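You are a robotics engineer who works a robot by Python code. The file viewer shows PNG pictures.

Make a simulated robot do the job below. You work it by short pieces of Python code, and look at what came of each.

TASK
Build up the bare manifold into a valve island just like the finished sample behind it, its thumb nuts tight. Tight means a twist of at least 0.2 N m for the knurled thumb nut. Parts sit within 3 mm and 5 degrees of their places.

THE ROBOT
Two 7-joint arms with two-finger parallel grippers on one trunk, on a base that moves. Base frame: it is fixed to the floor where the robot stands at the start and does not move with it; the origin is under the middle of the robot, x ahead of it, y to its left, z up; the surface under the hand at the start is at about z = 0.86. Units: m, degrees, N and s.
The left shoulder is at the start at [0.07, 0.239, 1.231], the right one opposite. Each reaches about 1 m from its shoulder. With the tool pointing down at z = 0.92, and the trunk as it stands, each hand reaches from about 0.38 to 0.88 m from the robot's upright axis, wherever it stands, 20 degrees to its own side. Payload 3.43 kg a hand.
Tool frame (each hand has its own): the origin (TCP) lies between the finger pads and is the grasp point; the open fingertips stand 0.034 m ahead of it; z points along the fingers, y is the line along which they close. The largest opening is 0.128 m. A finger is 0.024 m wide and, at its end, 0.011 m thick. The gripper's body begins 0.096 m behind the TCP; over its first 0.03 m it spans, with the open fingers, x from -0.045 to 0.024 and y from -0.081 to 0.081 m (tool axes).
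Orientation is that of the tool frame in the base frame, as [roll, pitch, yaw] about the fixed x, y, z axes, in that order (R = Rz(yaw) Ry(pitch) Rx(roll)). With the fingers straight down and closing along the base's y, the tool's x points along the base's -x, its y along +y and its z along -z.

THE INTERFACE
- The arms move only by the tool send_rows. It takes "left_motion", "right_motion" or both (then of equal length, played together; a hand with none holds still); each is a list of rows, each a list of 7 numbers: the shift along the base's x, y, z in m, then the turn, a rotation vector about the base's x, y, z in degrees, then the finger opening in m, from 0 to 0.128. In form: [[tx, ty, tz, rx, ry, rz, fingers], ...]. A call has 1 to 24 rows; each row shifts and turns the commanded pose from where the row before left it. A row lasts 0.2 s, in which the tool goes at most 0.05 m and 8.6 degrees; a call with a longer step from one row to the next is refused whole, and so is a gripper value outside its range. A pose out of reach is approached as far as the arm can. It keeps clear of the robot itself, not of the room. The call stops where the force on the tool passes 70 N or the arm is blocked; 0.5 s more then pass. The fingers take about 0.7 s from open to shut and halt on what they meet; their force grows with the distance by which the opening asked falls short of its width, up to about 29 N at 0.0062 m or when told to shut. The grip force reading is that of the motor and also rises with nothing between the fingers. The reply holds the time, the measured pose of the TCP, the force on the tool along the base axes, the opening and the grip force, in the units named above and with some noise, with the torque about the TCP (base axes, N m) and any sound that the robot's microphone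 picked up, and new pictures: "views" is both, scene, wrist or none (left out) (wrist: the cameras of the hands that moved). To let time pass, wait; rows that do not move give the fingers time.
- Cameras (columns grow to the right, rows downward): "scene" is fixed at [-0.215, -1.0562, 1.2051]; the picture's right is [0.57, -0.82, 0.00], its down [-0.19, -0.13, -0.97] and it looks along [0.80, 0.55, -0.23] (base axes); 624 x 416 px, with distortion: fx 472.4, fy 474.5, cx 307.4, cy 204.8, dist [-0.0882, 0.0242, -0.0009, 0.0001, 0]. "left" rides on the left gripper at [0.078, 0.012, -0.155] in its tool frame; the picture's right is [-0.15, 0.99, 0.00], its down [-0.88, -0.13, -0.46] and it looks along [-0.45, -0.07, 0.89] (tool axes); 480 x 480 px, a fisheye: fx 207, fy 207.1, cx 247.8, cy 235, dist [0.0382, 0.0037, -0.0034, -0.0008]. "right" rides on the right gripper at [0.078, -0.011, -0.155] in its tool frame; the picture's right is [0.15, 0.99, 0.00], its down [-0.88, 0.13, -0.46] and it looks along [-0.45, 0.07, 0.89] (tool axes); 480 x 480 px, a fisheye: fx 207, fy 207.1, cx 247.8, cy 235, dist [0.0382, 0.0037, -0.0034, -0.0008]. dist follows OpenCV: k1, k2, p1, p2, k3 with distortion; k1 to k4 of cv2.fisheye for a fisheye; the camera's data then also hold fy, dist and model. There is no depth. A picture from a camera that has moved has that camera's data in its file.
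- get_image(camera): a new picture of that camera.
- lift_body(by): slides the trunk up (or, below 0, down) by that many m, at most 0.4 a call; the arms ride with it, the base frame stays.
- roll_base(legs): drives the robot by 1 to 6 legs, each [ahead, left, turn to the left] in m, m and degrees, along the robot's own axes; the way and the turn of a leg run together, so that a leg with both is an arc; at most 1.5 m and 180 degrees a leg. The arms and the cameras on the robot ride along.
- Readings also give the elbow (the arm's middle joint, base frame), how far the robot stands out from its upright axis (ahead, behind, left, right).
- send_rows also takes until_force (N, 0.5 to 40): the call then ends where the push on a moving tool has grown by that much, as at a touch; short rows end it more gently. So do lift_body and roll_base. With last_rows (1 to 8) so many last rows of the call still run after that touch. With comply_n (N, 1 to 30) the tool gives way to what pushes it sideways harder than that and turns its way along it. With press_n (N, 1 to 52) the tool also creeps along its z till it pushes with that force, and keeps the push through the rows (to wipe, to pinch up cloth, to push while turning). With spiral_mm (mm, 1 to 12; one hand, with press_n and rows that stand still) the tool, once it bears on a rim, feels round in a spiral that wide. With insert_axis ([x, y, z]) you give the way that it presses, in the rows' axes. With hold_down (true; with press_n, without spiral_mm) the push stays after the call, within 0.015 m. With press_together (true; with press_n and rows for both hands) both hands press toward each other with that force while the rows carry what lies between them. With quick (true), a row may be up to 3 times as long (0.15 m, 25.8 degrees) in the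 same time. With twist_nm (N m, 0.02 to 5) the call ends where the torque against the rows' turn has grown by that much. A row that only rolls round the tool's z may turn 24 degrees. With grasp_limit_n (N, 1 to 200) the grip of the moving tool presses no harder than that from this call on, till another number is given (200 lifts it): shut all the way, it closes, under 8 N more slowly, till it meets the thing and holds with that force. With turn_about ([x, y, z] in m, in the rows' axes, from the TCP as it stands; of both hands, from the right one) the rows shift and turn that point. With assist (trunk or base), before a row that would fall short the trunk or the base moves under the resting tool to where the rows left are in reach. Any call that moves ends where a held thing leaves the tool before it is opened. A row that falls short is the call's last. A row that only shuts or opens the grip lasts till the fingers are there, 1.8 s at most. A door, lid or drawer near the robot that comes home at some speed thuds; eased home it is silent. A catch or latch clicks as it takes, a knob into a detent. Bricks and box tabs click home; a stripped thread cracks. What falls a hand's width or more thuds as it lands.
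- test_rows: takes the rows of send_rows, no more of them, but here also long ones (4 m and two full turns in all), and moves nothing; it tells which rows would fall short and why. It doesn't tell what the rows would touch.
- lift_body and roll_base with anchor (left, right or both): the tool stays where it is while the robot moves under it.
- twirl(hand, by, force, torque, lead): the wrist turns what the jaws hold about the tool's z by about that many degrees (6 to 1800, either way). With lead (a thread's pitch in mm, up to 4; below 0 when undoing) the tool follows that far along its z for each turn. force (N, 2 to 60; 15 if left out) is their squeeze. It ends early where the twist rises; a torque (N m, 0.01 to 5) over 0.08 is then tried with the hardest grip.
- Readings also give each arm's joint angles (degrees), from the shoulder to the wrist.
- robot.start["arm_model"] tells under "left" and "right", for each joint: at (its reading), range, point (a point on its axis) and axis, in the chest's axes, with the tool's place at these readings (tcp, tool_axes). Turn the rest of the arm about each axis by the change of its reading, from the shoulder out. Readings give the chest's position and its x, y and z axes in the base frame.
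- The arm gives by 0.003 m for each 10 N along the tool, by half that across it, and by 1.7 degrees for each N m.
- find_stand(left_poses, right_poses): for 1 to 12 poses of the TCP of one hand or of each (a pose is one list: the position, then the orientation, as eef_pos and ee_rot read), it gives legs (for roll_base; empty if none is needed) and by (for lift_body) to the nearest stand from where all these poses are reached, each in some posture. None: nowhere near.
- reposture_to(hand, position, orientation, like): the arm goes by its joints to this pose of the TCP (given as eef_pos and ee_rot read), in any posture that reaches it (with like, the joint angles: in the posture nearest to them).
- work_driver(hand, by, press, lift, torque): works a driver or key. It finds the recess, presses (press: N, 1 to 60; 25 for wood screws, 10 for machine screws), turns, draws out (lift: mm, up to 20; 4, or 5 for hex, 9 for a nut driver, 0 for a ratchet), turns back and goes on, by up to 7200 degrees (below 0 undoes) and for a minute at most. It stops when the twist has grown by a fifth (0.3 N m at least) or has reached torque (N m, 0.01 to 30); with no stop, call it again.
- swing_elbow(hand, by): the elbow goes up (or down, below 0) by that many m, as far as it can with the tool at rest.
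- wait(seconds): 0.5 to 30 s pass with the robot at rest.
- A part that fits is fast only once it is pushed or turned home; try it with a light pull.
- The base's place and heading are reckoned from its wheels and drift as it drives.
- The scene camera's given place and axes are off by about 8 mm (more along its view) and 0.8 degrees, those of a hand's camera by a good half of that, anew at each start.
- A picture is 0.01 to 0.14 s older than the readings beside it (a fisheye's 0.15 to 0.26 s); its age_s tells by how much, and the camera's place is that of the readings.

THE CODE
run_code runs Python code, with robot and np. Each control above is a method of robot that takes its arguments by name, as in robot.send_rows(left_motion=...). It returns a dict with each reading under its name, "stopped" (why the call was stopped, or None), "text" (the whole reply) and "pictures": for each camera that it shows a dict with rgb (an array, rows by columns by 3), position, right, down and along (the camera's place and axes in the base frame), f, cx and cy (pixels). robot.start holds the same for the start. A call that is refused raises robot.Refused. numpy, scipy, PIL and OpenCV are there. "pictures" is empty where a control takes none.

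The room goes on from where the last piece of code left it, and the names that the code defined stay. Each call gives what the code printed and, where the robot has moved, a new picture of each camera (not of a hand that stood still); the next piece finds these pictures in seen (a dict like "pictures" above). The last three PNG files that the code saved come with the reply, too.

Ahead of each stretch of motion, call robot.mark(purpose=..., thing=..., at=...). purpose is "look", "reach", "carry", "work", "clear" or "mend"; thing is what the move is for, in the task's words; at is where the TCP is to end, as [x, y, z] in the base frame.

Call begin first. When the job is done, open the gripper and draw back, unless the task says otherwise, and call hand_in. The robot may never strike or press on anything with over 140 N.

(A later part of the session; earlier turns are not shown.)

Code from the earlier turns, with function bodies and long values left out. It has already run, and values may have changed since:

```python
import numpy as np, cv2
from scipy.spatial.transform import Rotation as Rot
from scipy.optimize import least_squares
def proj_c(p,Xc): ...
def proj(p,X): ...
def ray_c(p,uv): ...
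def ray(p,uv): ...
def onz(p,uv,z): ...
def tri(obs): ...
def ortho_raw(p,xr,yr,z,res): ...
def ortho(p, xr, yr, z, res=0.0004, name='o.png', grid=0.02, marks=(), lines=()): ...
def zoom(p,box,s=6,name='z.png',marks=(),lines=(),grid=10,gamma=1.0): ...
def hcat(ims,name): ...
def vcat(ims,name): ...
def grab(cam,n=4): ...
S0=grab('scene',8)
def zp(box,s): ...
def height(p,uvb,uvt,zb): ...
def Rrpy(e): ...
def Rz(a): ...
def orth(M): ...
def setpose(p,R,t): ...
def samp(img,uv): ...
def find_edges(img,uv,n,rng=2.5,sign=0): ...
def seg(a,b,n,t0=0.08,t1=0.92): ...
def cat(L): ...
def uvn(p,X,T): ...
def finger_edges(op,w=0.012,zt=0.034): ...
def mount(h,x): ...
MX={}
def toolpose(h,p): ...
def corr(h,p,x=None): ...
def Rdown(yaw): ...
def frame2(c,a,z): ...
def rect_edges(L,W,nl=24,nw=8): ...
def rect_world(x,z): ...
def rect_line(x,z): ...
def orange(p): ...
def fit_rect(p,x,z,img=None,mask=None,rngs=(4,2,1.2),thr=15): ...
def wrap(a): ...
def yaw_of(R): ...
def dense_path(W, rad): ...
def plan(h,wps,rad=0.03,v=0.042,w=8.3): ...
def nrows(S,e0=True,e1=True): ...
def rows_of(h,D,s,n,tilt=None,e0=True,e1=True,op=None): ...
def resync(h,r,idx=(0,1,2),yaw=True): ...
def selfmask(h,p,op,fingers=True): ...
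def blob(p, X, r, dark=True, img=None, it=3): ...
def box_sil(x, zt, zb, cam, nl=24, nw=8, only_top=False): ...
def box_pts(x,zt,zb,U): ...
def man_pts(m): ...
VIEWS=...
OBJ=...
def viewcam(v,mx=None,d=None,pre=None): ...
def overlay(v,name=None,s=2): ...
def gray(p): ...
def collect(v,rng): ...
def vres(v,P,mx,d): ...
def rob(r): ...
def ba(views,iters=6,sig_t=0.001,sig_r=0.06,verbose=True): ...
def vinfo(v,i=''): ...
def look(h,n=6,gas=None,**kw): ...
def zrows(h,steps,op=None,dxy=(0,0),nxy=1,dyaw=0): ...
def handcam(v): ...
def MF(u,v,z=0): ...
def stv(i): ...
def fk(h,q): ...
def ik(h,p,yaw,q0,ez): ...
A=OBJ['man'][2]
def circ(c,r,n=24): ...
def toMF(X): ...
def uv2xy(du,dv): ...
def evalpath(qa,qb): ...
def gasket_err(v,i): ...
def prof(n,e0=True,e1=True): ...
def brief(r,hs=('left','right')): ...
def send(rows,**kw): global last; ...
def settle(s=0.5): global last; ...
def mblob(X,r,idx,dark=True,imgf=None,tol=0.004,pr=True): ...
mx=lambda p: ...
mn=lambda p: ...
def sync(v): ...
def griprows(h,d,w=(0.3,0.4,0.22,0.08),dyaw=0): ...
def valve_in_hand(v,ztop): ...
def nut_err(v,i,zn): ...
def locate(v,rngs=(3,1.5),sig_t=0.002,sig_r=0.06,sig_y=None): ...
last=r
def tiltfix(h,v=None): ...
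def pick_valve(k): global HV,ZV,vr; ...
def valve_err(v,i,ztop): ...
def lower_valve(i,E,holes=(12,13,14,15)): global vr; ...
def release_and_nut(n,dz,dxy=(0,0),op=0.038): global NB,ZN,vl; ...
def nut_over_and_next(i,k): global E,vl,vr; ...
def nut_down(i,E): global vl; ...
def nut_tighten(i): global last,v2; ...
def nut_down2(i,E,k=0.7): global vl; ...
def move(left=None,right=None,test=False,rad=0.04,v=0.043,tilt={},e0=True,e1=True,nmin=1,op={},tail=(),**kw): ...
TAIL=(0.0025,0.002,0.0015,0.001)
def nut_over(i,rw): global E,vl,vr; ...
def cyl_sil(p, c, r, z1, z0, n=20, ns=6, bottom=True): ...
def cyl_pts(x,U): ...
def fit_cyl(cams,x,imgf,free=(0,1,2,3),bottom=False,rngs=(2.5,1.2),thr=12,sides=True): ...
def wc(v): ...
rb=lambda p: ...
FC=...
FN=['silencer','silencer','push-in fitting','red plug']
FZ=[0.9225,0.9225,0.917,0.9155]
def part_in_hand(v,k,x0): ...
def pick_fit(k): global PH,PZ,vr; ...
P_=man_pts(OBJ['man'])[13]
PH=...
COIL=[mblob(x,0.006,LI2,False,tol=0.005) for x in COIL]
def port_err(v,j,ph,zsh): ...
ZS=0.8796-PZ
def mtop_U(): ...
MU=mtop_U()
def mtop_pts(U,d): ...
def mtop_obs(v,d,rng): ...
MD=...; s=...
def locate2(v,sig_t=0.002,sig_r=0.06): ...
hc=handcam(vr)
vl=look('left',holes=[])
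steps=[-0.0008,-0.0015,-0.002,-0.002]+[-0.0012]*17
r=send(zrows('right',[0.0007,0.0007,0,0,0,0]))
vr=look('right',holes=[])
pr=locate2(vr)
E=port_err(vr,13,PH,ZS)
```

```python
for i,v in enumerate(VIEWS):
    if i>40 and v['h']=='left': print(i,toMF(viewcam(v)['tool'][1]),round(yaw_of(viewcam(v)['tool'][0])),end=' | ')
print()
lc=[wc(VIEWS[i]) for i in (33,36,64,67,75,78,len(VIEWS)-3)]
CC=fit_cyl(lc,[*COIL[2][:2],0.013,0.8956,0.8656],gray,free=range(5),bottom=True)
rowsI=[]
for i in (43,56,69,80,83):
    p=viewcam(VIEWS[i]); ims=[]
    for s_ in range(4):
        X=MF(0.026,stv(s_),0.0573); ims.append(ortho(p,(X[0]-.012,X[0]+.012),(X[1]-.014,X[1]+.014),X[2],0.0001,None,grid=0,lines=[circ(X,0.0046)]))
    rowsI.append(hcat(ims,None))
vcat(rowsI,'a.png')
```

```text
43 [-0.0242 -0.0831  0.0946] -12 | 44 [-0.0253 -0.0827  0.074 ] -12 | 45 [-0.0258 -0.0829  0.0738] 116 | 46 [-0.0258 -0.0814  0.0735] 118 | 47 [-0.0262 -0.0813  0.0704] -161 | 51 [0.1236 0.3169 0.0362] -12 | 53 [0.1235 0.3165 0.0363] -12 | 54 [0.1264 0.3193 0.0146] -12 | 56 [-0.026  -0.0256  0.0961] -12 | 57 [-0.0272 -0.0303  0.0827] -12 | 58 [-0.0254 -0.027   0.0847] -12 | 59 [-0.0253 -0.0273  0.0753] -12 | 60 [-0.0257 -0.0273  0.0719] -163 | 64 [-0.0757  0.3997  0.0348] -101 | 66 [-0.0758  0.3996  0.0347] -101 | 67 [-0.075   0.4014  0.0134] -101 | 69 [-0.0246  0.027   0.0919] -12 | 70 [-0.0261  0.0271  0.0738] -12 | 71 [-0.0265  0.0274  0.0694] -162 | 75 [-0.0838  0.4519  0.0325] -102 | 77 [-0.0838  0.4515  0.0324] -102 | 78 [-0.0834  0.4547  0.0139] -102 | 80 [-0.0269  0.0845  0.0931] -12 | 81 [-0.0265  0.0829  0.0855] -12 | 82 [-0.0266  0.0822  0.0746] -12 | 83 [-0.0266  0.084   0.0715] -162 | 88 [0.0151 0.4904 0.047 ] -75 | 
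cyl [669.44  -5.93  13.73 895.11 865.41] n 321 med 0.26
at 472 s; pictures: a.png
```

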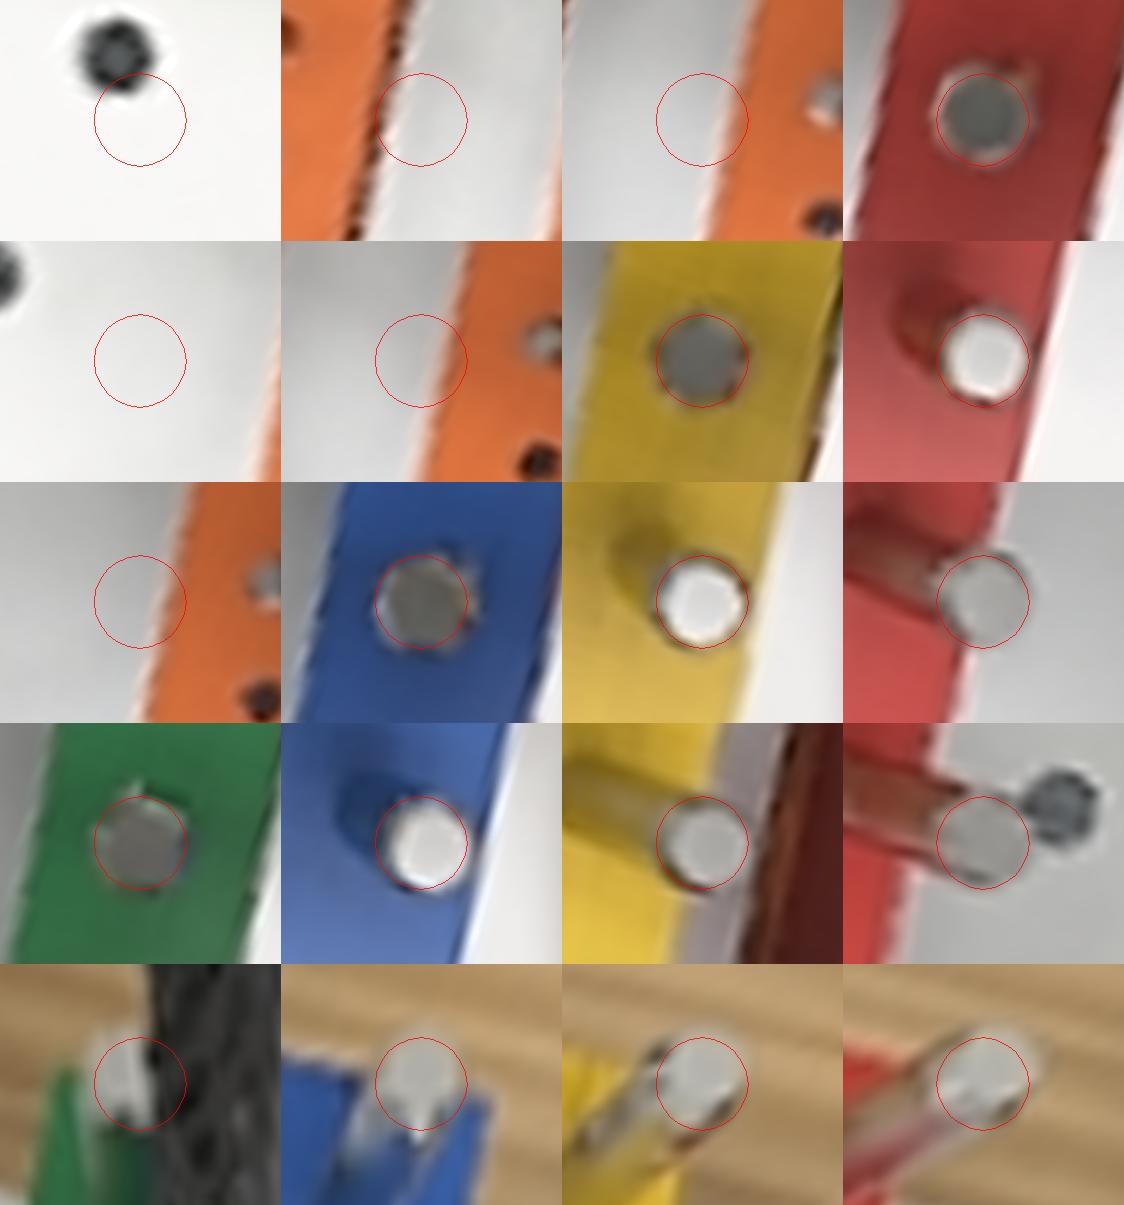

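```python
def release_and_coil(c,op=0.032,release=True):
    global vl,ZC,CB
    vl=look('left',holes=[]); p=locate(vl); B,cc,rr=blob(p,np.r_[c[:2],0.8977],0.006,False); t=p['tool'][1]; print('coil',B,cc,rr)
    assert np.linalg.norm(B[:2]-c[:2])<0.004 and cc>20
    robot.mark(purpose='reach',thing='coil',at=[float(B[0]),float(B[1]),0.910])
    rows=griprows('left',np.r_[B[:2],0.910]-t,w=(0.15,0.3,0.3,0.17,0.08))
    for j,a in enumerate((0.5,0.5,0,0,0)): rows['left'][j][:2]=[float(q) for q in (B[:2]-t[:2])*a]
    if release: rows['right']=[[0,0,0,0,0,0,op]]*7
    r=send(rows,grasp_limit_n=200)
    vl=look('left',holes=[]); p=locate(vl); sync(vl); ZC=0.8977-p['tool'][1][2]; CB,cc,rr=blob(handcam(vl),[0,0,ZC],0.006,False); print('coil in hand',CB*1000,cc,rr)
def coil_err(v,i):
    R,t=viewcam(v)['tool']; B,c,rr=blob(handcam(v),CB,0.006,False)
    q=B if (c>20 and abs(rr-0.006)<0.0005) else CB
    E=toMF(t+R@Rdown(0)@(q-[0,0,0.0321]))-[0.026,stv(i),0.0326]; print('coil in hand',B*1000,c,round(rr*1000,2),'err mm',(E*1000).round(2)); return E
def coil_over(i,rw,holes=(14,15)):
    global vl,vr,E
    assert 0.024<last['left_opening']<0.030 and last['right_opening']>0.028
    if rw is not None: vr=look('right',holes=[]); locate2(vr); sync(vr)
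    t=MF(0.026-CB[0],stv(i)-CB[1])
    robot.mark(purpose='carry',thing='coil',at=[float(t[0]),float(t[1]),0.9655])
    r=move(right=rw,left=[(None,None,1.03),(t[0],t[1],1.04,360+A),(None,None,1.001)],v=0.047,tail=TAIL,tilt={'right':tiltfix('right',vr),'left':tiltfix('left',vl)})
    settle()
    vl=look('left',holes=holes); p=locate2(vl); E=coil_err(vl,i)
release_and_coil(COIL[3])
f=FC[2]
coil_over(3,[(None,None,1.025),(f[0],f[1],1.02,A,0.032),(None,None,0.938)])
zoom(viewcam(vl),(70,130,350,290),5,'a.png',marks=man_pts(OBJ['man'])[12:])
```

```text
l d [-0.05  0.02  0.01] [-0.2 -1.5 -0.1] vs read [ 0.6 -0.8  0.1] vs cmd [-0.4 -2.3  0.7] matL:58/0.46
  tool [0.6929 0.0581 0.9357] [-179.9    -0.13  -75.47] MF [ 15.03 490.43  47.12]
coil [0.6933 0.0603 0.8977] 104.82092 0.005952779313286296
t 474.1 stopped: None
  left [0.6931, 0.0616, 0.9098] [-180.0, 0.0, -75.4] F [0.0, -0.4, 0.1] T [-0.01, -0.04, -0.02] op 0.0267 g 29.3 q [ 70  63 -74  93 -99  88 -36] ez 1.1688 | m-c [-0.6 -1.   0.5] -0.4
  right [0.6327, -0.2885, 0.9316] [179.9, 0.2, -11.3] F [0.2, -0.2, -0.1] T [0.03, -0.01, -0.01] op 0.0316 g 0.2 q [ 81  -1 -87  76 -99  91  78] ez 1.169 | m-c [-1.8 -0.3 -1.5] 0.29
 l d [-0.04  0.01  0.06] [-0.8  0.4  1.4] vs read [ 0.3 -1.7  1.1] vs cmd [-0.4 -2.6  1.6] matL:54/0.50
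  tool [0.6934 0.0599 0.9109] [179.99  -0.1  -75.47] MF [ 15.16 492.38  22.42]
coil in hand [ -0.5021   0.0922 -13.2453] 117.74359 0.005930669870739572
 r d [ 0.04 -0.02 -0.01] [-1.2  0.5 -0.6] vs read [0.2 0.7 0.3] vs cmd [-1.6  0.4 -1.2] matL:24/0.41 matR:17/0.61
  edges 52 0.15 tool [ 0.6329 -0.2878  0.9319] [179.93   0.18 -11.56] MF [ 25.8  139.56  43.39]
t 479.8 stopped: None
  left [0.5898, -0.5043, 0.9988] [-179.6, 0.2, -11.4] F [-0.3, -0.1, -0.7] T [0.01, -0.03, -0.01] op 0.0267 g 28.6 q [ 86   3 -84  82 -95  95  78] ez 1.2098 | m-c [ 0.9  1.2 -2.2] 0.19
  right [0.4183, -0.8139, 0.9418] [-180.0, -0.2, -11.3] F [-0.5, 0.5, -0.5] T [0.01, 0.06, 0.03] op 0.0316 g 0.1 q [ 74  73 -80 118 -97  87  45] ez 1.2 | m-c [1.5 0.7 3.8] 0.29
 l d [-0.04  0.12  0.03] [-0.4  1.6  1.5] vs read [ 0.  -0.1 -0.1] vs cmd [ 0.7  1.3 -2.5] matL:44/0.48 matR:38/0.78 man:2/0.41
  edges 56 0.14 tool [ 0.5896 -0.5042  0.9985] [-179.65    0.13  -11.42] MF [ 26.96 -81.07 109.97]
coil in hand [ -0.4436   0.0761 -13.2453] 140.69365 6.22 err mm [ 0.41  1.68 32.03]
at 480 s; pictures: scene, right, left, a.png
```

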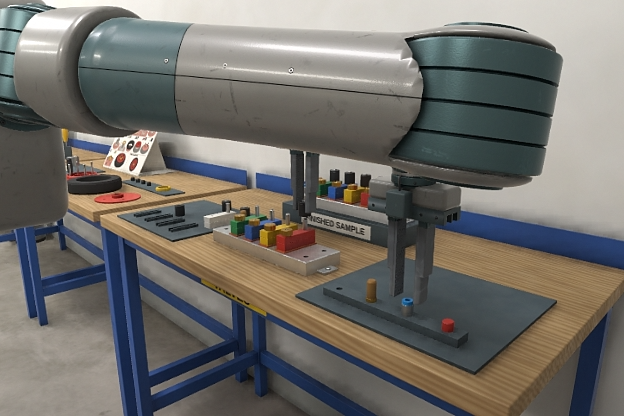

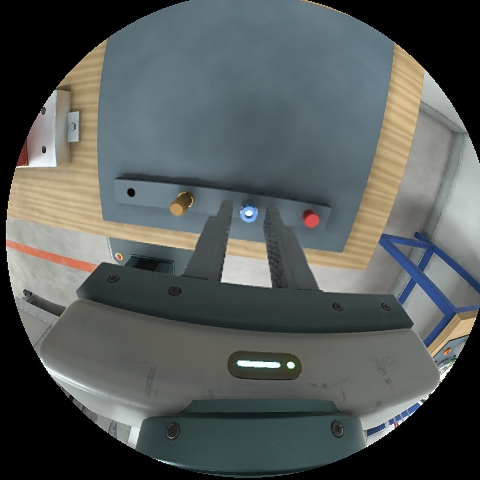

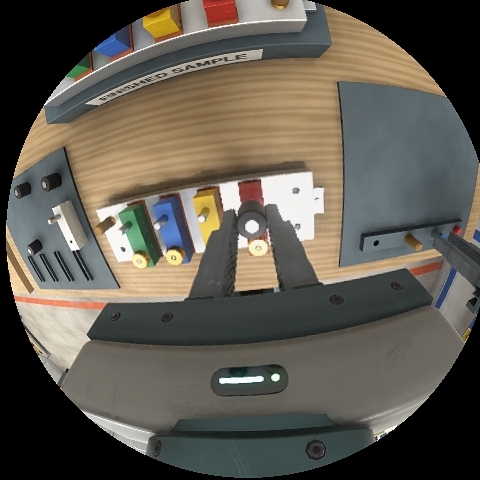

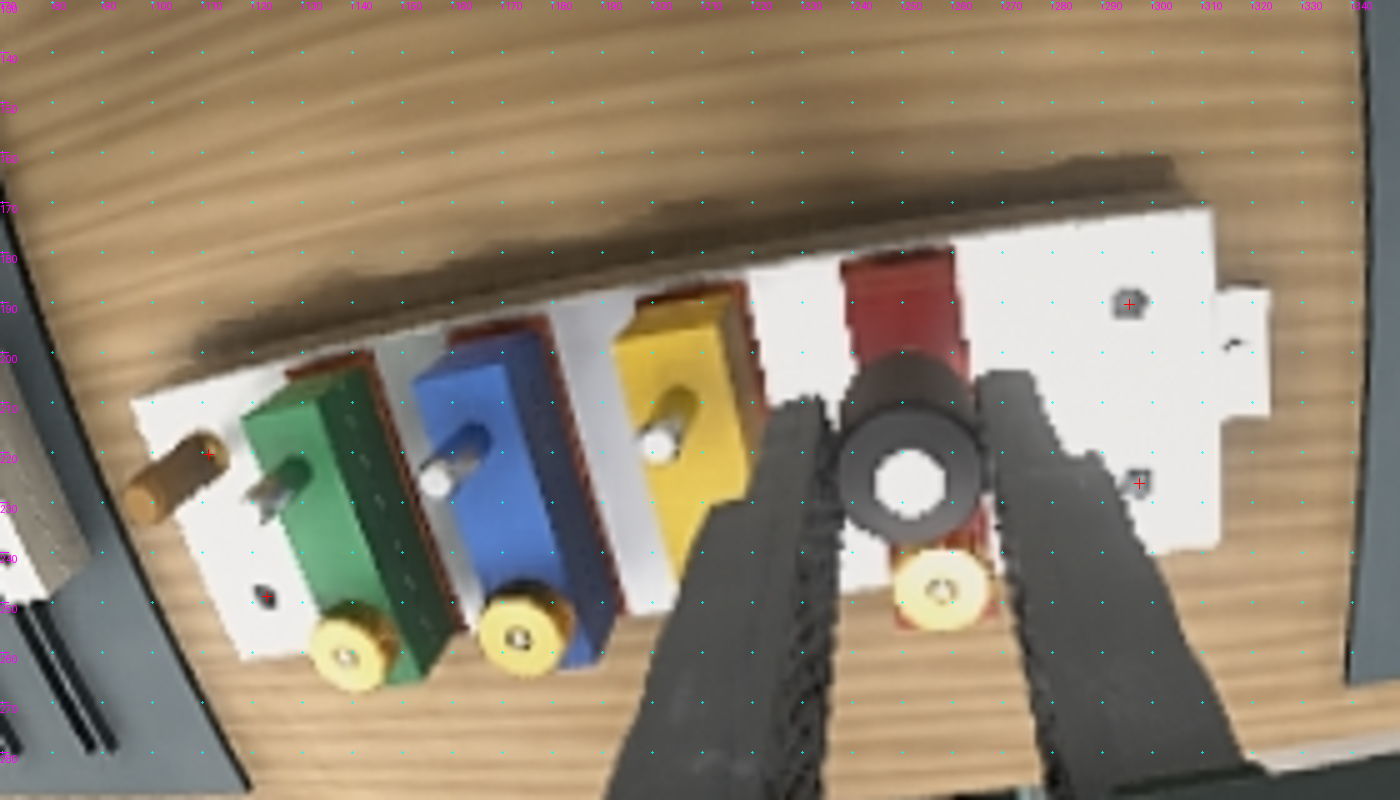

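```python
def coil_down(i,E,holes=(15,),k=0.8):
    global vl
    D=E[2]
    steps=[-0.0005,-0.001]+[-0.0015]*int((D-0.0215)/0.0015+0.5)
    rem=D+sum(steps); steps+=[-(rem-0.002)/7]*7; steps+=[-0.0015]*min(8,24-len(steps))
    robot.mark(purpose='work',thing='coil',at=[float(a) for a in MF(0.026,stv(i),0.0775)])
    r=send(zrows('left',steps,dxy=k*uv2xy(-E[0],-E[1]),nxy=1),until_force=12)
    vl=look('left',holes=holes); p=locate2(vl); E=coil_err(vl,i)
    hcat([zoom(p,(200,170,300,270),6,None),zoom(grab('scene',2),(235,190,325,255),9,None,gamma=0.8)],'a.png'); return E,r
def near(h,E,dz,k=0.9,tilt=None):
    w=np.array([0.2,0.28,0.26,0.17,0.09]); rows=zrows(h,-dz*w,dxy=k*uv2xy(-E[0],-E[1]),nxy=2)
    if tilt is not None: rows[h][0][3:5]=[float(a) for a in tilt]
    send(rows); settle()
near('left',E-[0.0002,0.00025,0],0.004,tilt=(-0.33,-0.05))
vl=look('left',holes=[15]); p=locate2(vl); E=coil_err(vl,3)
if np.hypot(E[0],E[1])<0.0012: E,r=coil_down(3,E)
```

```text
t 481.7 stopped: None
  left [0.5898, -0.5057, 0.9954] [-180.0, 0.0, -11.4] F [-0.1, -0.3, -0.6] T [0.02, 0.05, -0.04] op 0.0267 g 28.9 q [ 86   3 -84  82 -95  95  78] ez 1.2084 | m-c [ 1.3  1.  -1.6] 0.19
 l d [-0.01  0.15  0.04] [0.  0.6 0.9] vs read [-0.8 -0.3 -0.5] vs cmd [ 0.6  0.6 -2.2] matL:41/0.36 matR:38/0.75 man:2/0.10
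  edges 55 0.1 tool [ 0.589  -0.506   0.9948] [-179.92   -0.11  -11.41] MF [ 26.73 -83.03 106.25]
coil in hand [ -0.4511   0.0726 -13.2453] 146.36606 6.24 err mm [ 0.37 -0.5  28.3 ]
t 486.9 stopped: stopped in row 21 (left hand): the force on the tool changed by as much as was asked; the commanded pose now lies on the row's line, as far along as the tool got
  >> heard: snap
  left [0.5881, -0.5045, 0.9675] [-180.0, 0.0, -11.4] F [-0.5, 1.7, 0.3] T [-0.03, 0.0, 0.01] op 0.0267 g 29.4 q [ 84   3 -86  82 -97  93  78] ez 1.1955 | m-c [-0.2  1.7  8.8] 0.19
 l d [-0.08  0.05 -0.02] [0.9 0.7 0.1] vs read [ 0.7 -0.4 -0.5] vs cmd [ 0.6  1.3 -0.5] matL:31/0.58 matR:16/1.75 man:2/0.99
  edges 56 0.2 tool [ 0.5888 -0.5049  0.967 ] [-179.95   -0.13  -11.43] MF [ 26.29 -81.95  78.43]
coil in hand [ -0.4543   0.0664 -13.2453] 150.78983 6.22 err mm [-0.06  0.55  0.48]
at 487 s; pictures: scene, left, a.png
```

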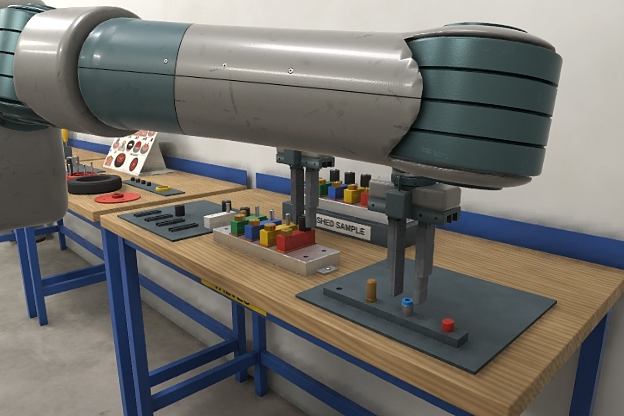

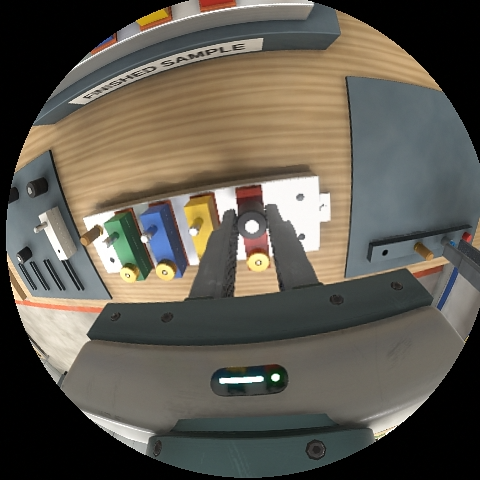

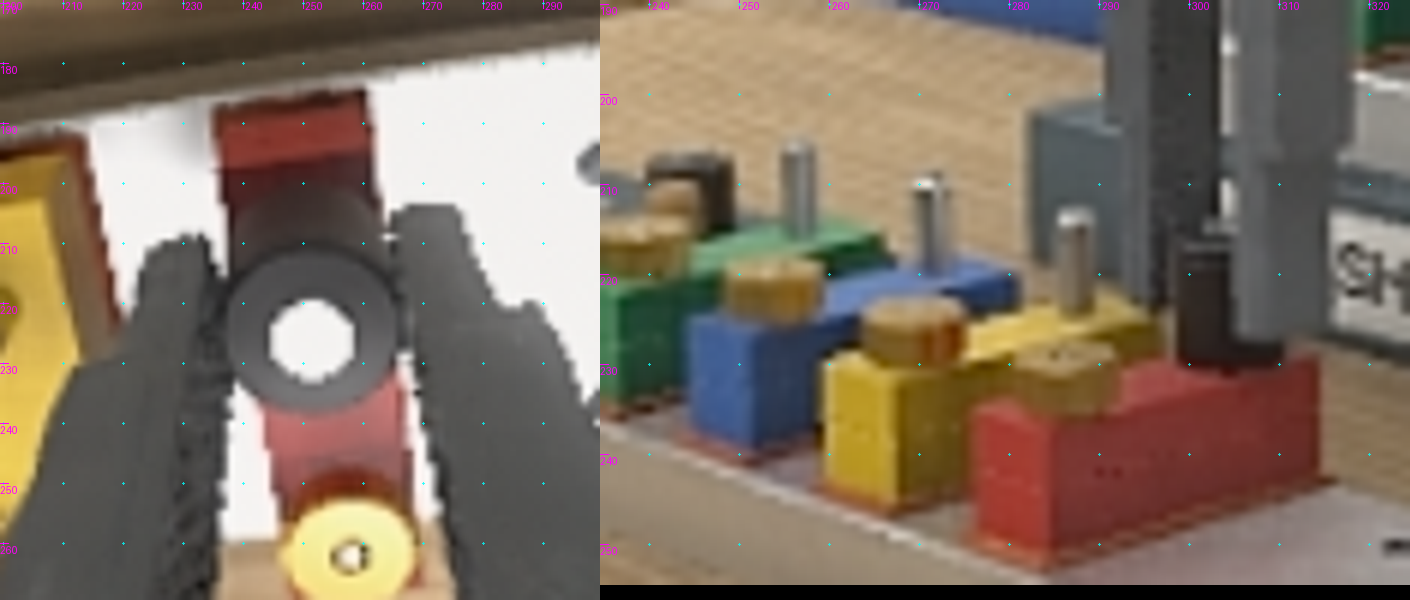

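```python
def pull(h):
    z0=last[h+'_eef_pos'][2]
    r=send(zrows(h,[0.0007,0.0007,0,0,0])); F=r[h+'_mean force']; dz=r[h+'_eef_pos'][2]-z0
    print('pull: mean force',F,'rose',round(dz*1000,1)); return F[2]<-1.8
def part_in_hand(v,k,x0):
    hc=handcam(v); mk=selfmask(v['h'],hc,0,False)
    try: return fit_cyl([(hc,mk)],x0,rb,free=(0,1,2),bottom=(k==3))
    except Exception as e: print('no fit'); return np.array(x0)
def pick_fit(k,lop=0.038):
    global vr,PH,PZ,ZS
    vr=look('right',holes=[]); pr=locate(vr); t=pr['tool'][1]
    f=fit_cyl([wc(vr)],FC[k],rb,free=(0,1),bottom=(k==3)); print('off',(f-FC[k])[:2]*1000); assert np.linalg.norm((f-FC[k])[:2])<0.003; tgt=(2*f[:2]+FC[k][:2])/3
    robot.mark(purpose='reach',thing=FN[k],at=[float(tgt[0]),float(tgt[1]),FZ[k]])
    rows=griprows('right',np.r_[tgt,FZ[k]]-t,w=(0.15,0.3,0.3,0.17,0.08))
    for j,a in enumerate((0.5,0.5,0,0,0)): rows['right'][j][:2]=[float(q) for q in (tgt-t[:2])*a]
    rows['left']=[[0,0,0,0,0,0,lop]]*7
    r=send(rows,grasp_limit_n=200)
    vr=look('right',holes=[]); pr=locate(vr); sync(vr); R,t=pr['tool']; PZ=t[2]; ZS=0.8796-PZ
    c=Rdown(0)@R.T@(np.r_[FC[k][:2],FC[k][3]]-t); print('expected in hand',c*1000)
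    PH=part_in_hand(vr,k,[c[0],0,FC[k][2],FC[k][3]-PZ,FC[k][4]-PZ]); PH[1]=0.00025
def fit_over(k,j,c,cyaw,holes=()):
    global vr,vl,E
    assert 0.012<last['right_opening']<0.019 and last['left_opening']>0.034
    vl=look('left',holes=[]); locate2(vl); sync(vl)
    P_=man_pts(OBJ['man'])[j]; t=P_[:2]-uv2xy(PH[0],PH[1]); zs=0.8885-ZS
    robot.mark(purpose='carry',thing=FN[k],at=[float(t[0]),float(t[1]),float(zs)])
    zc=1.035 if j<14 else 0.99
    r=move(right=[(None,None,zc-0.005),(t[0],t[1],zc,A),(None,None,zs+0.021)],left=[(None,None,1.03),(c[0],c[1],1.02,cyaw,0.042),(None,None,0.935)],v=0.047 if j<14 else 0.04,rad=0.035,tail=TAIL,tilt={'right':tiltfix('right',vr),'left':tiltfix('left',vl)})
    settle()
    vr=look('right',holes=holes); pr=locate2(vr); part_in_hand(vr,k,PH); E=port_err(vr,j,PH,ZS)
    hcat([zoom(pr,(190,150,310,270),6,None,lines=[circ(X,0.0046) for X in man_pts(OBJ['man'])[12:]]),zoom(handcam(vr),(222,190,272,240),12,None,lines=[circ([PH[0],PH[1],PH[3]],PH[2])],gamma=0.7)],'a.png')
FZ=[0.9225,0.9225,0.9185,0.917]
if pull('left'):
    pick_fit(2)
    fit_over(2,12,COIL[2],360+A)
```

```text
t 488.0 stopped: None
  left [0.588, -0.5044, 0.9675] [179.9, 0.0, -11.4] F [2.8, -3.6, -2.5] T [-0.05, -0.03, 0.0] op 0.0267 g 28.6 q [ 84   3 -86  83 -97  93  78] ez 1.193 | m-c [-0.3  1.8 -1.4] 0.19
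pull: mean force [2.54, -3.45, -1.48] rose 0.0
at 488 s; pictures: scene
```

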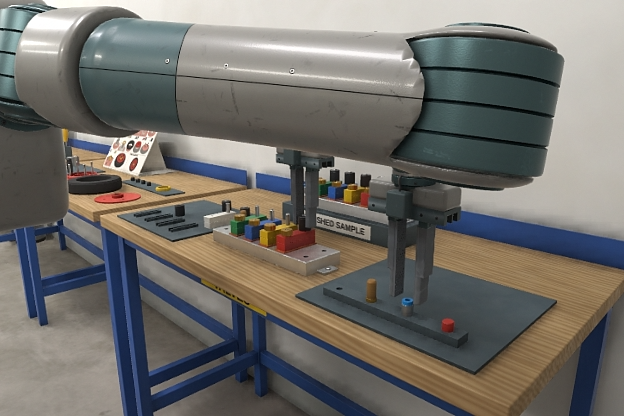

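```python
settle(); print(last['left_mean force'],last['left_eef_pos'])
def pull(h):
    z0=last[h+'_eef_pos'][2]
    r=send(zrows(h,[0.0008,0.0008,0])); settle(); F=last[h+'_mean force']; dz=last[h+'_eef_pos'][2]-z0
    print('pull: mean force',F,'rose',round(dz*1000,1)); return F[2]<-1.8 and dz<0.0008
if last['left_mean force'][2]<-1.8:
    pick_fit(2)
    fit_over(2,12,COIL[2],360+A)
```

```text
[2.57, -4.04, -1.99] [0.588, -0.5044, 0.9675]
 r d [0.   0.01 0.01] [-1.   0.6  0.3] vs read [ 0.4 -0.6 -1.3] vs cmd [ 1.8 -0.   2.1] matR:52/0.44
  tool [ 0.4186 -0.8146  0.9401] [-179.97   -0.07  -11.51] MF [ -78.17 -419.52   51.59]
cyl [ 416.98 -814.33    8.35  903.15  898.27] n 32 med 0.13
off [0.1645 0.2298]
t 491.2 stopped: None
  right [0.416, -0.8136, 0.9172] [-180.0, -0.1, -11.3] F [-0.2, -0.2, 0.7] T [-0.04, 0.02, 0.02] op 0.0163 g 29.1 q [ 71  73 -81 117 -99  85  45] ez 1.1902 | m-c [0.9 0.8 0.8] 0.29
  left [0.5882, -0.5044, 0.9674] [-180.0, 0.0, -11.4] F [-0.6, -0.7, 0.1] T [0.02, 0.0, 0.02] op 0.038 g 0.1 q [ 84   3 -86  82 -97  93  78] ez 1.1925 | m-c [-0.1  1.8 -1.5] 0.19
 r d [-0.01  0.01  0.03] [-1.4 -0.3  1.9] vs read [ 1.  -0.   0.7] vs cmd [1.9 0.8 1.6] matR:50/0.52
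  tool [ 0.417  -0.8136  0.9179] [-179.96   -0.06  -11.54] MF [ -79.88 -418.93   29.41]
expected in hand [ -0.062   -0.9553 -14.7864]
cyl [  0.2    0.22   8.16 -14.79 -19.67] n 32 med 0.07
 l d [-0.09  0.05 -0.11] [0.3 1.3 0.2] vs read [ 0.6 -0.2 -0.4] vs cmd [ 0.5  1.6 -1.9] matL:31/0.51 matR:16/1.83
  edges 55 0.19 tool [ 0.5888 -0.5046  0.967 ] [-179.99   -0.18  -11.41] MF [ 26.23 -81.69  78.44]
t 496.8 stopped: None
  left [0.6676, -0.0041, 0.9347] [179.8, 0.1, -11.4] F [0.7, -0.4, 0.8] T [-0.02, 0.0, 0.01] op 0.0409 g 0.1 q [ 77  61 -81 101 -97  89  39] ez 1.1851 | m-c [-1.7  1.7 -0.3] 0.19
  right [0.5805, -0.2772, 0.9498] [179.9, -0.1, -11.3] F [0.1, 0.0, -0.3] T [-0.03, -0.02, 0.01] op 0.0163 g 28.8 q [ 84   0 -89  88 -96  91  88] ez 1.1869 | m-c [-1.4  0.2  2. ] 0.29
 r d [0.15 0.01 0.03] [-0.3 -0.7 -0.4] vs read [-0.4 -0.8 -1.5] vs cmd [-1.9 -0.6  0.6] matL:31/0.56 matR:21/0.41
  edges 41 0.13 tool [ 0.5801 -0.278   0.9484] [-179.96   -0.08  -11.57] MF [-27.9  138.55  59.88]
cyl [  0.24   0.18   8.14 -14.79 -19.67] n 28 med 0.07
stem tip err mm [-1.66 -0.91 11.54]
at 497 s; pictures: scene, right, left, a.png
```

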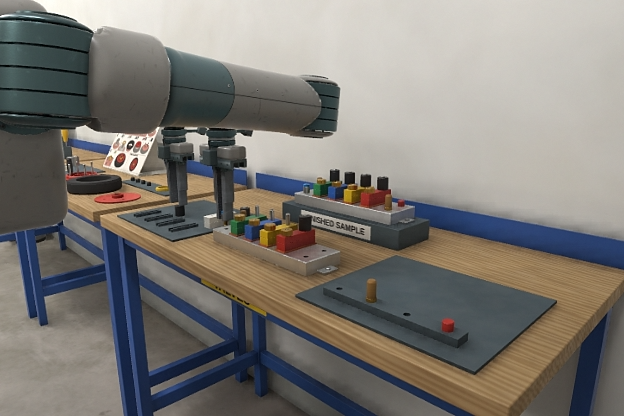

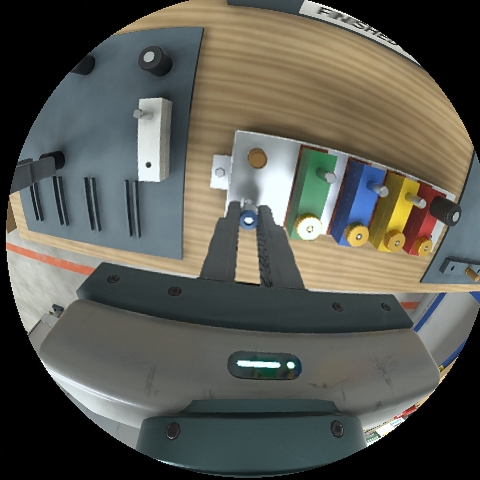

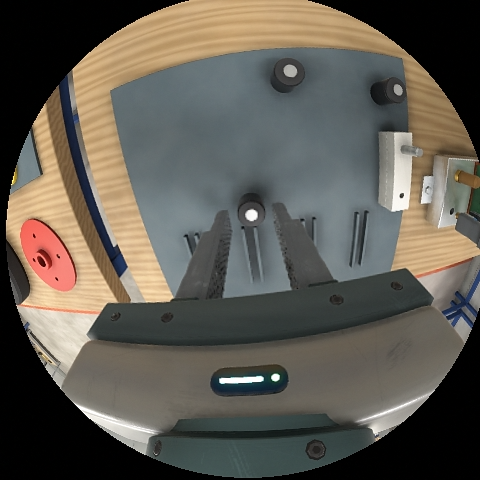

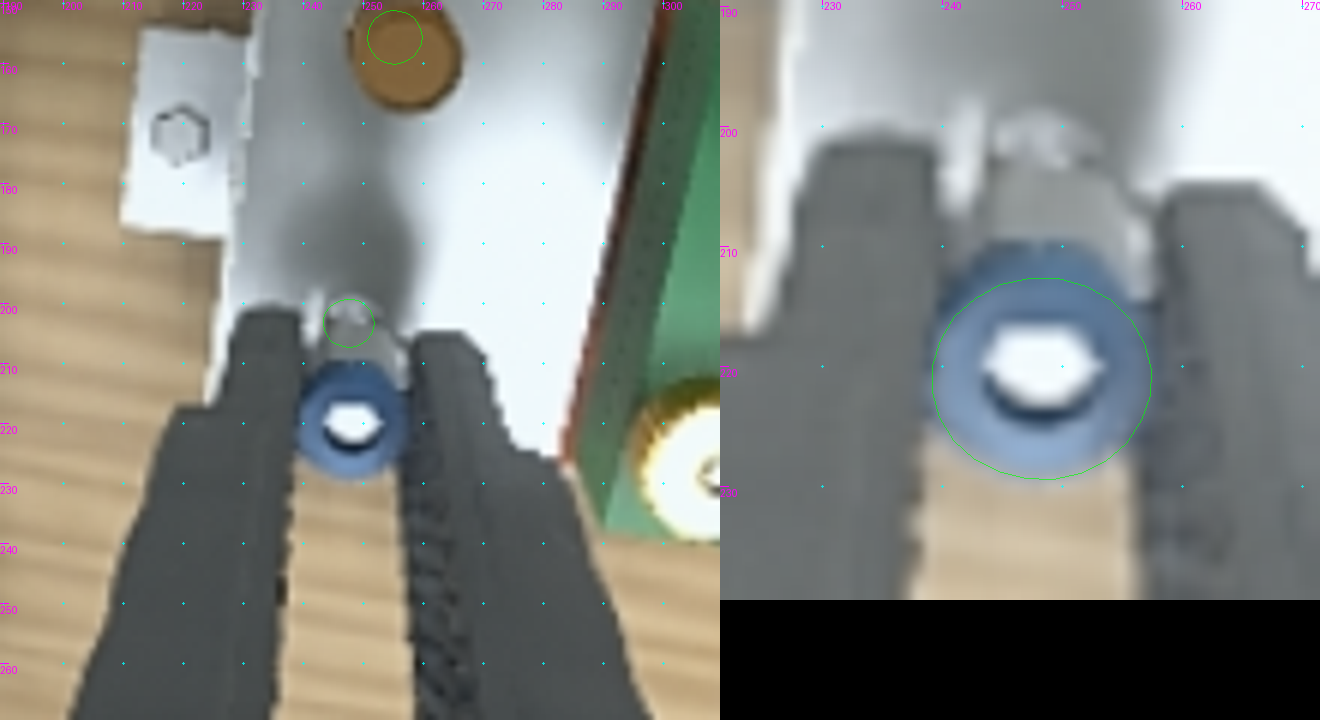

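```python
def fit_down(k,j,E,bias=(0,0),holes=()):
    global vr
    P_=man_pts(OBJ['man'])[j]; robot.mark(purpose='work',thing=FN[k],at=[float(P_[0]),float(P_[1]),float(0.8885-ZS)])
    D=E[2]+0.010; steps=[-0.0005,-0.001]+[-0.0013]*min(22,int((D+0.006)/0.0013))
    r=send(zrows('right',steps,dxy=0.8*uv2xy(bias[0]-E[0],bias[1]-E[1]),nxy=1),until_force=10)
    vr=look('right',holes=holes); pr=locate2(vr); E=port_err(vr,j,PH,ZS)
    u,v=proj(S0,P_); hcat([zoom(pr,(200,170,300,270),6,None),zoom(grab('scene',2),(u-30,v-45,u+30,v+15),10,None)],'a.png'); return E,r
b=np.array([-0.0004,-0.0004,0])
near('right',E-b,0.008)
vr=look('right',holes=[]); pr=locate2(vr); E=port_err(vr,12,PH,ZS)
if np.hypot(*(E-b)[:2])<0.0012:
    E,r=fit_down(2,12,E,b)
    if 'snap' in r['text']: print(pull('right'))
```

```text
t 499.1 stopped: None
  right [0.582, -0.2765, 0.9411] [179.9, -0.1, -11.3] F [0.6, -0.3, 0.0] T [-0.02, 0.01, 0.02] op 0.0163 g 29.0 q [ 83   0 -89  88 -97  90  88] ez 1.1797 | m-c [-1.1  0.7  1.3] 0.29
 r d [ 0.07  0.   -0.02] [-2.  -0.4  0. ] vs read [-0.6 -1.4 -1.2] vs cmd [-1.7 -0.7 -0. ] matL:29/0.37 matR:20/0.21
  edges 41 0.08 tool [ 0.5815 -0.2779  0.9398] [-179.96   -0.03  -11.54] MF [-26.52 138.92  51.27]
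stem tip err mm [-0.31 -0.54  2.93]
t 503.2 stopped: stopped in row 15 (right hand): the force on the tool changed by as much as was asked; the commanded pose now lies on the row's line, as far along as the tool got
  >> heard: snap
  right [0.5808, -0.2775, 0.9279] [-180.0, -0.2, -11.3] F [0.2, 1.2, 0.6] T [0.06, -0.05, 0.03] op 0.0163 g 29.2 q [ 82   0 -90  88 -98  89  88] ez 1.1716 | m-c [-2.3 -0.4  7.8] 0.29
 r d [ 0.11  0.07 -0.05] [-1.  -1.2  0.2] vs read [ 0.6 -0.6 -0.6] vs cmd [-1.7 -1.  -0.6] matL:19/0.44 matR:18/0.76
  edges 44 0.09 tool [ 0.5814 -0.2781  0.9273] [-179.91   -0.08  -11.51] MF [-26.54 138.74  38.78]
stem tip err mm [-0.3  -0.68 -9.56]
t 503.8 stopped: None
  right [0.5808, -0.2775, 0.9279] [-180.0, -0.1, -11.3] F [-0.6, 0.5, -5.9] T [0.05, -0.04, 0.02] op 0.0163 g 28.8 q [ 82   0 -90  87 -98  89  88] ez 1.1716 | m-c [-2.3 -0.4 -1.6] 0.29
pull: mean force [-1.3, -0.12, -8.26] rose 0.0
True
at 504 s; pictures: scene, right, a.png
```

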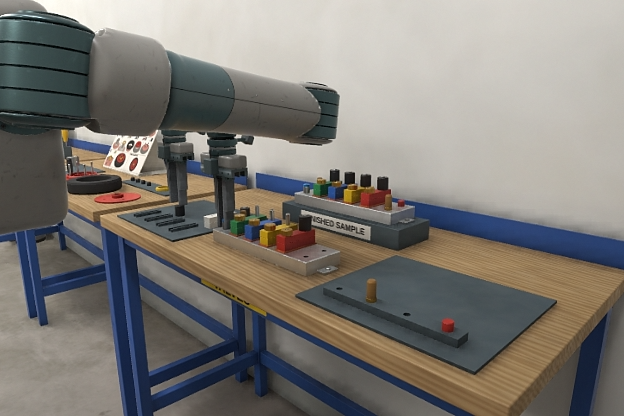

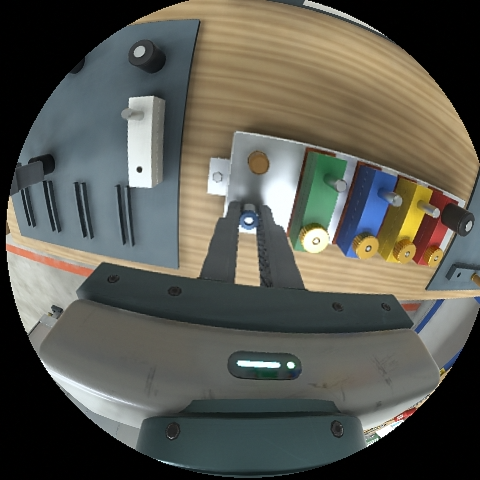

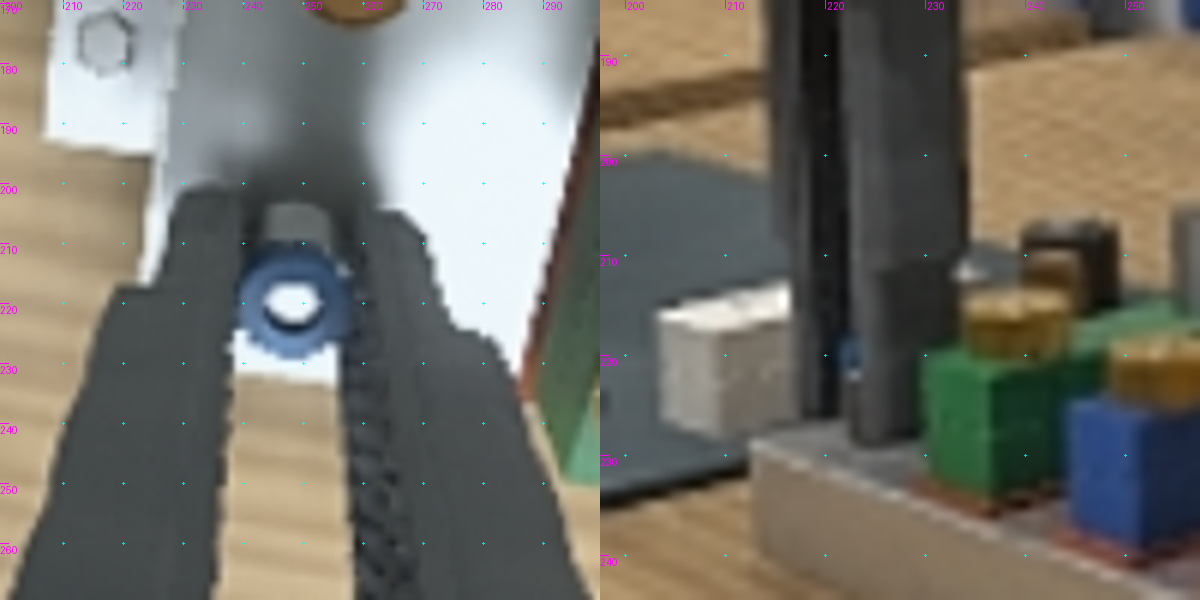

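```python
def pull(h):
    z0=last[h+'_eef_pos'][2]; s=0.0006 if h=='right' else 0.0008
    r=send(zrows(h,[s,s,0])); settle(); F=last[h+'_mean force']; dz=last[h+'_eef_pos'][2]-z0
    print('pull: mean force',F,'rose',round(dz*1000,1)); return F[2]<-1.8 and dz<0.0007
release_and_coil(COIL[2])
f=FC[3]
coil_over(2,[(None,None,1.02),(f[0],f[1],1.005,A,0.032),(None,None,0.932)],holes=[14])
zoom(viewcam(vl),(100,130,380,290),5,'b.png',marks=man_pts(OBJ['man'])[12:])
```

```text
l d [-0.02 -0.05  0.04] [ 0.5 -0.6  0.5] vs read [ 0.7 -0.6 -0.2] vs cmd [-1.2  0.1  0.3] matL:60/0.56
  tool [ 0.6681 -0.0056  0.9353] [179.75  -0.19 -11.43] MF [  3.55 423.06  46.73]
coil [ 0.6694 -0.0059  0.8977] 168.46527 0.006037014352764039
t 507.0 stopped: None
  left [0.6688, -0.004, 0.9099] [179.7, 0.1, -11.4] F [-1.1, -0.3, 1.3] T [-0.03, -0.01, 0.01] op 0.0264 g 28.5 q [ 74  61 -81 100 -98  86  39] ez 1.1752 | m-c [-1.8  2.   0.2] 0.19
  right [0.5811, -0.2772, 0.9278] [179.9, -0.1, -11.3] F [0.5, -0.4, 0.8] T [0.02, -0.02, -0.02] op 0.0314 g 0.1 q [ 82   0 -90  87 -98  89  88] ez 1.1719 | m-c [-2.  -0.1 -1.7] 0.29
 l d [-0.02 -0.08  0.06] [ 1.  -1.3  1.5] vs read [ 0.6 -1.1  0.3] vs cmd [-1.2  0.9  0.4] matL:53/0.67
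  tool [ 0.6694 -0.0051  0.9102] [179.66  -0.09 -11.41] MF [  4.77 423.8   21.65]
coil in hand [  0.1561   0.0611 -12.475 ] 181.0393 0.006059038567959436
 r d [0.11 0.07 0.04] [-1.4 -1.8  0.4] vs read [ 0.8 -0.6 -0.4] vs cmd [-1.2 -0.8 -2.1] matL:17/0.54 matR:18/0.66
  edges 42 0.15 tool [ 0.5819 -0.2778  0.9274] [-179.93   -0.02  -11.54] MF [-26.15 139.08  38.86]
t 513.1 stopped: None
  left [0.5993, -0.4501, 1.0013] [-179.6, -0.1, -11.5] F [-0.8, 0.5, -0.3] T [0.0, 0.03, -0.02] op 0.0264 g 28.9 q [ 86  10 -82  89 -95  97  78] ez 1.2057 | m-c [-0.   1.4  0.3] 0.09
  right [0.403, -0.8825, 0.9348] [-180.0, -0.1, -11.3] F [-0.1, -0.3, 0.3] T [-0.01, 0.03, -0.04] op 0.0314 g 0.1 q [ 77  79 -85 112 -95  84  34] ez 1.2097 | m-c [0.4 0.4 2.8] 0.29
 l d [-0.09  0.13 -0.05] [-0.8  0.7  0.3] vs read [ 0.5 -0.6 -0.2] vs cmd [ 0.5  0.8 -0. ] matL:55/0.42 matR:29/0.55 man:2/0.13
  edges 58 0.15 tool [ 0.5998 -0.4507  1.001 ] [-179.74   -0.15  -11.4 ] MF [ 26.19 -26.63 112.45]
coil in hand [  0.0851   0.0634 -12.475 ] 150.98677 6.26 err mm [ 0.39  1.11 35.28]
at 514 s; pictures: scene, right, left, b.png
```

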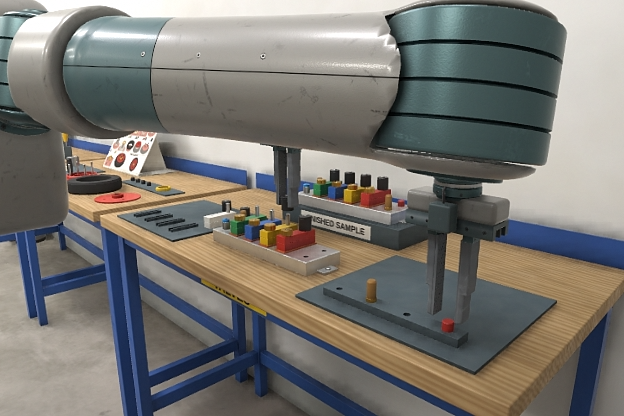

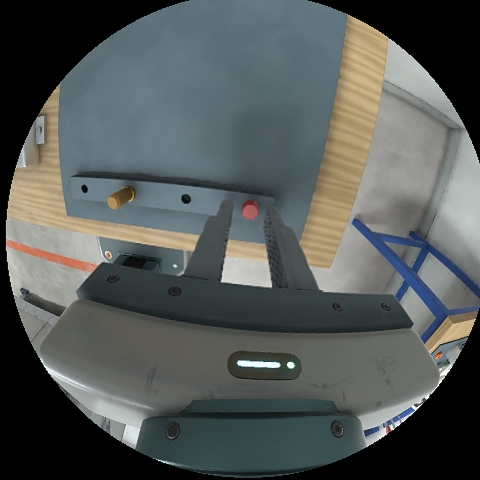

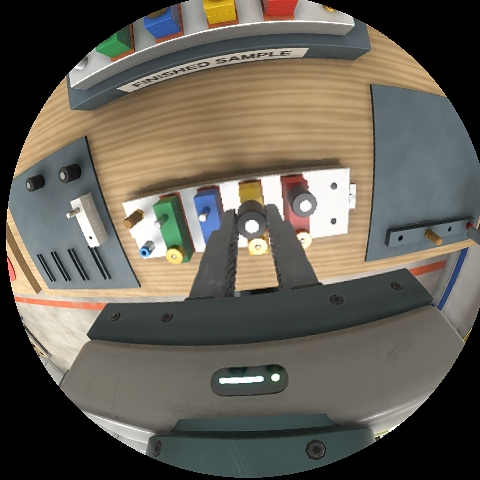

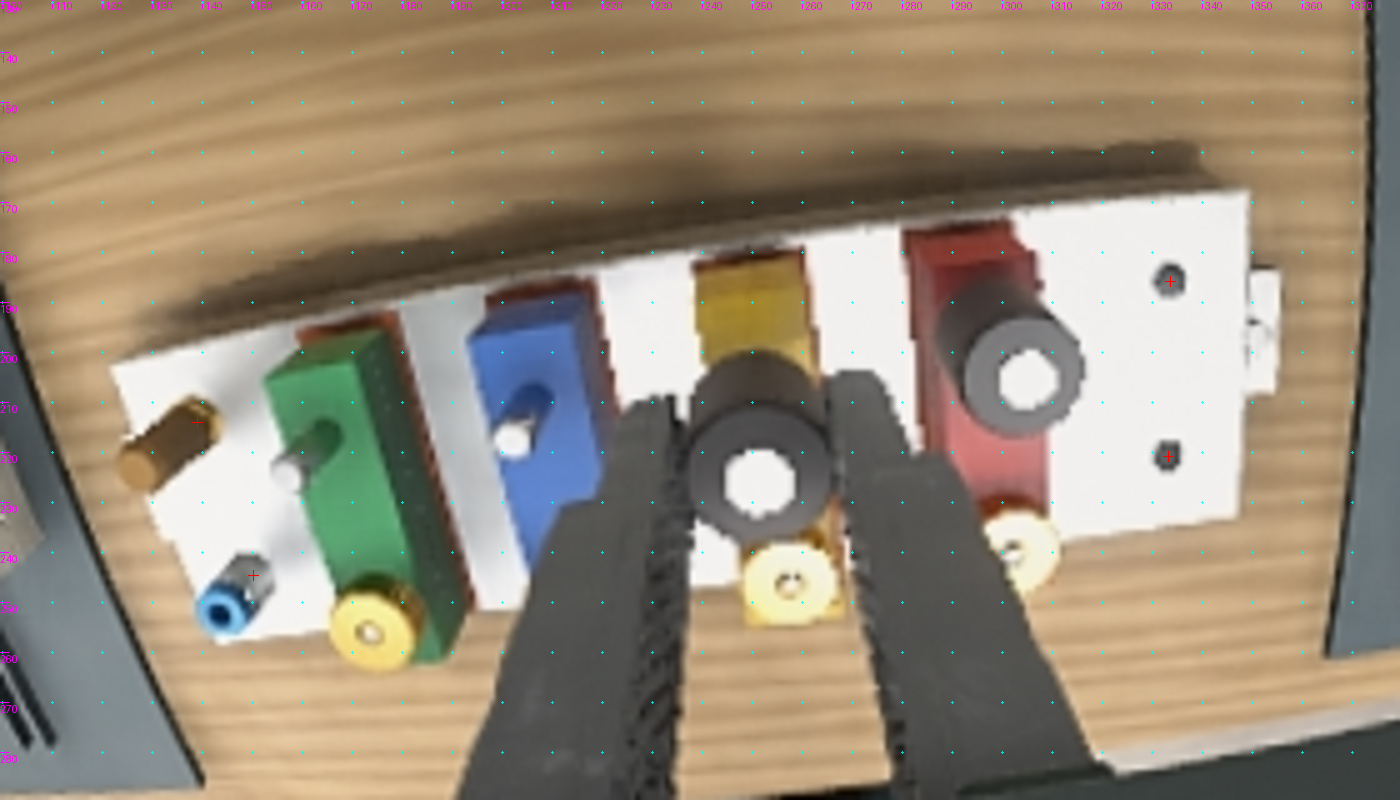

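```python
near('left',E-[0,0.0004,0],0.0075,tilt=(-0.5,0.05))
vl=look('left',holes=[14,15]); p=locate2(vl); E=coil_err(vl,2)
ok=False
if np.hypot(E[0],E[1])<0.0012:
    E,r=coil_down(2,E,holes=[14,15])
    if 'snap' in r['text']: ok=pull('left')
print(ok)
```

```text
t 514.9 stopped: None
  left [0.598, -0.4514, 0.9949] [179.6, 0.0, -11.4] F [0.2, 0.7, -0.5] T [0.0, -0.01, 0.01] op 0.0264 g 29.5 q [ 85  10 -83  89 -95  96  78] ez 1.1998 | m-c [-0.8  0.6  1.4] 0.19
 l d [-0.02  0.02  0.04] [ 1.5 -0.1  0.7] vs read [ 1.  -0.4 -1.9] vs cmd [-0.   0.2 -0.8] matL:49/0.55 matR:28/0.49 man:4/0.65
  edges 58 0.16 tool [ 0.5988 -0.4519  0.9927] [179.64   0.   -11.43] MF [ 25.41 -27.99 104.18]
coil in hand [  0.095    0.0491 -12.475 ] 155.20798 6.23 err mm [-0.49 -0.75 27.  ]
t 519.9 stopped: stopped in row 20 (left hand): the force on the tool changed by as much as was asked; the commanded pose now lies on the row's line, as far along as the tool got
  >> heard: snap
  left [0.5983, -0.4517, 0.9661] [179.6, 0.0, -11.5] F [-0.6, 2.0, 0.5] T [0.0, 0.02, -0.01] op 0.0264 g 28.9 q [ 83  10 -84  89 -97  94  78] ez 1.18 | m-c [-1.  -0.2  9.6] 0.09
 l d [-0.01  0.07  0.09] [0.3 1.  0.7] vs read [0.6 0.7 0.6] vs cmd [-0.4  0.5  0.6] matL:36/0.35 matR:18/0.52 man:4/0.39
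  edges 60 0.14 tool [ 0.5989 -0.451   0.9667] [179.68  -0.08 -11.45] MF [ 25.34 -27.11  78.19]
coil in hand [  0.1007   0.0512 -12.475 ] 160.0729 6.24 err mm [-0.5   0.16  1.02]
t 520.5 stopped: None
  left [0.5983, -0.4517, 0.9661] [179.6, 0.1, -11.5] F [-2.3, 1.0, -4.7] T [0.02, -0.01, -0.01] op 0.0264 g 29.1 q [ 83  10 -84  89 -97  94  78] ez 1.18 | m-c [-1.  -0.2 -1.6] 0.09
pull: mean force [-2.02, 1.19, -5.67] rose 0.0
True
at 521 s; pictures: scene, left, a.png
```

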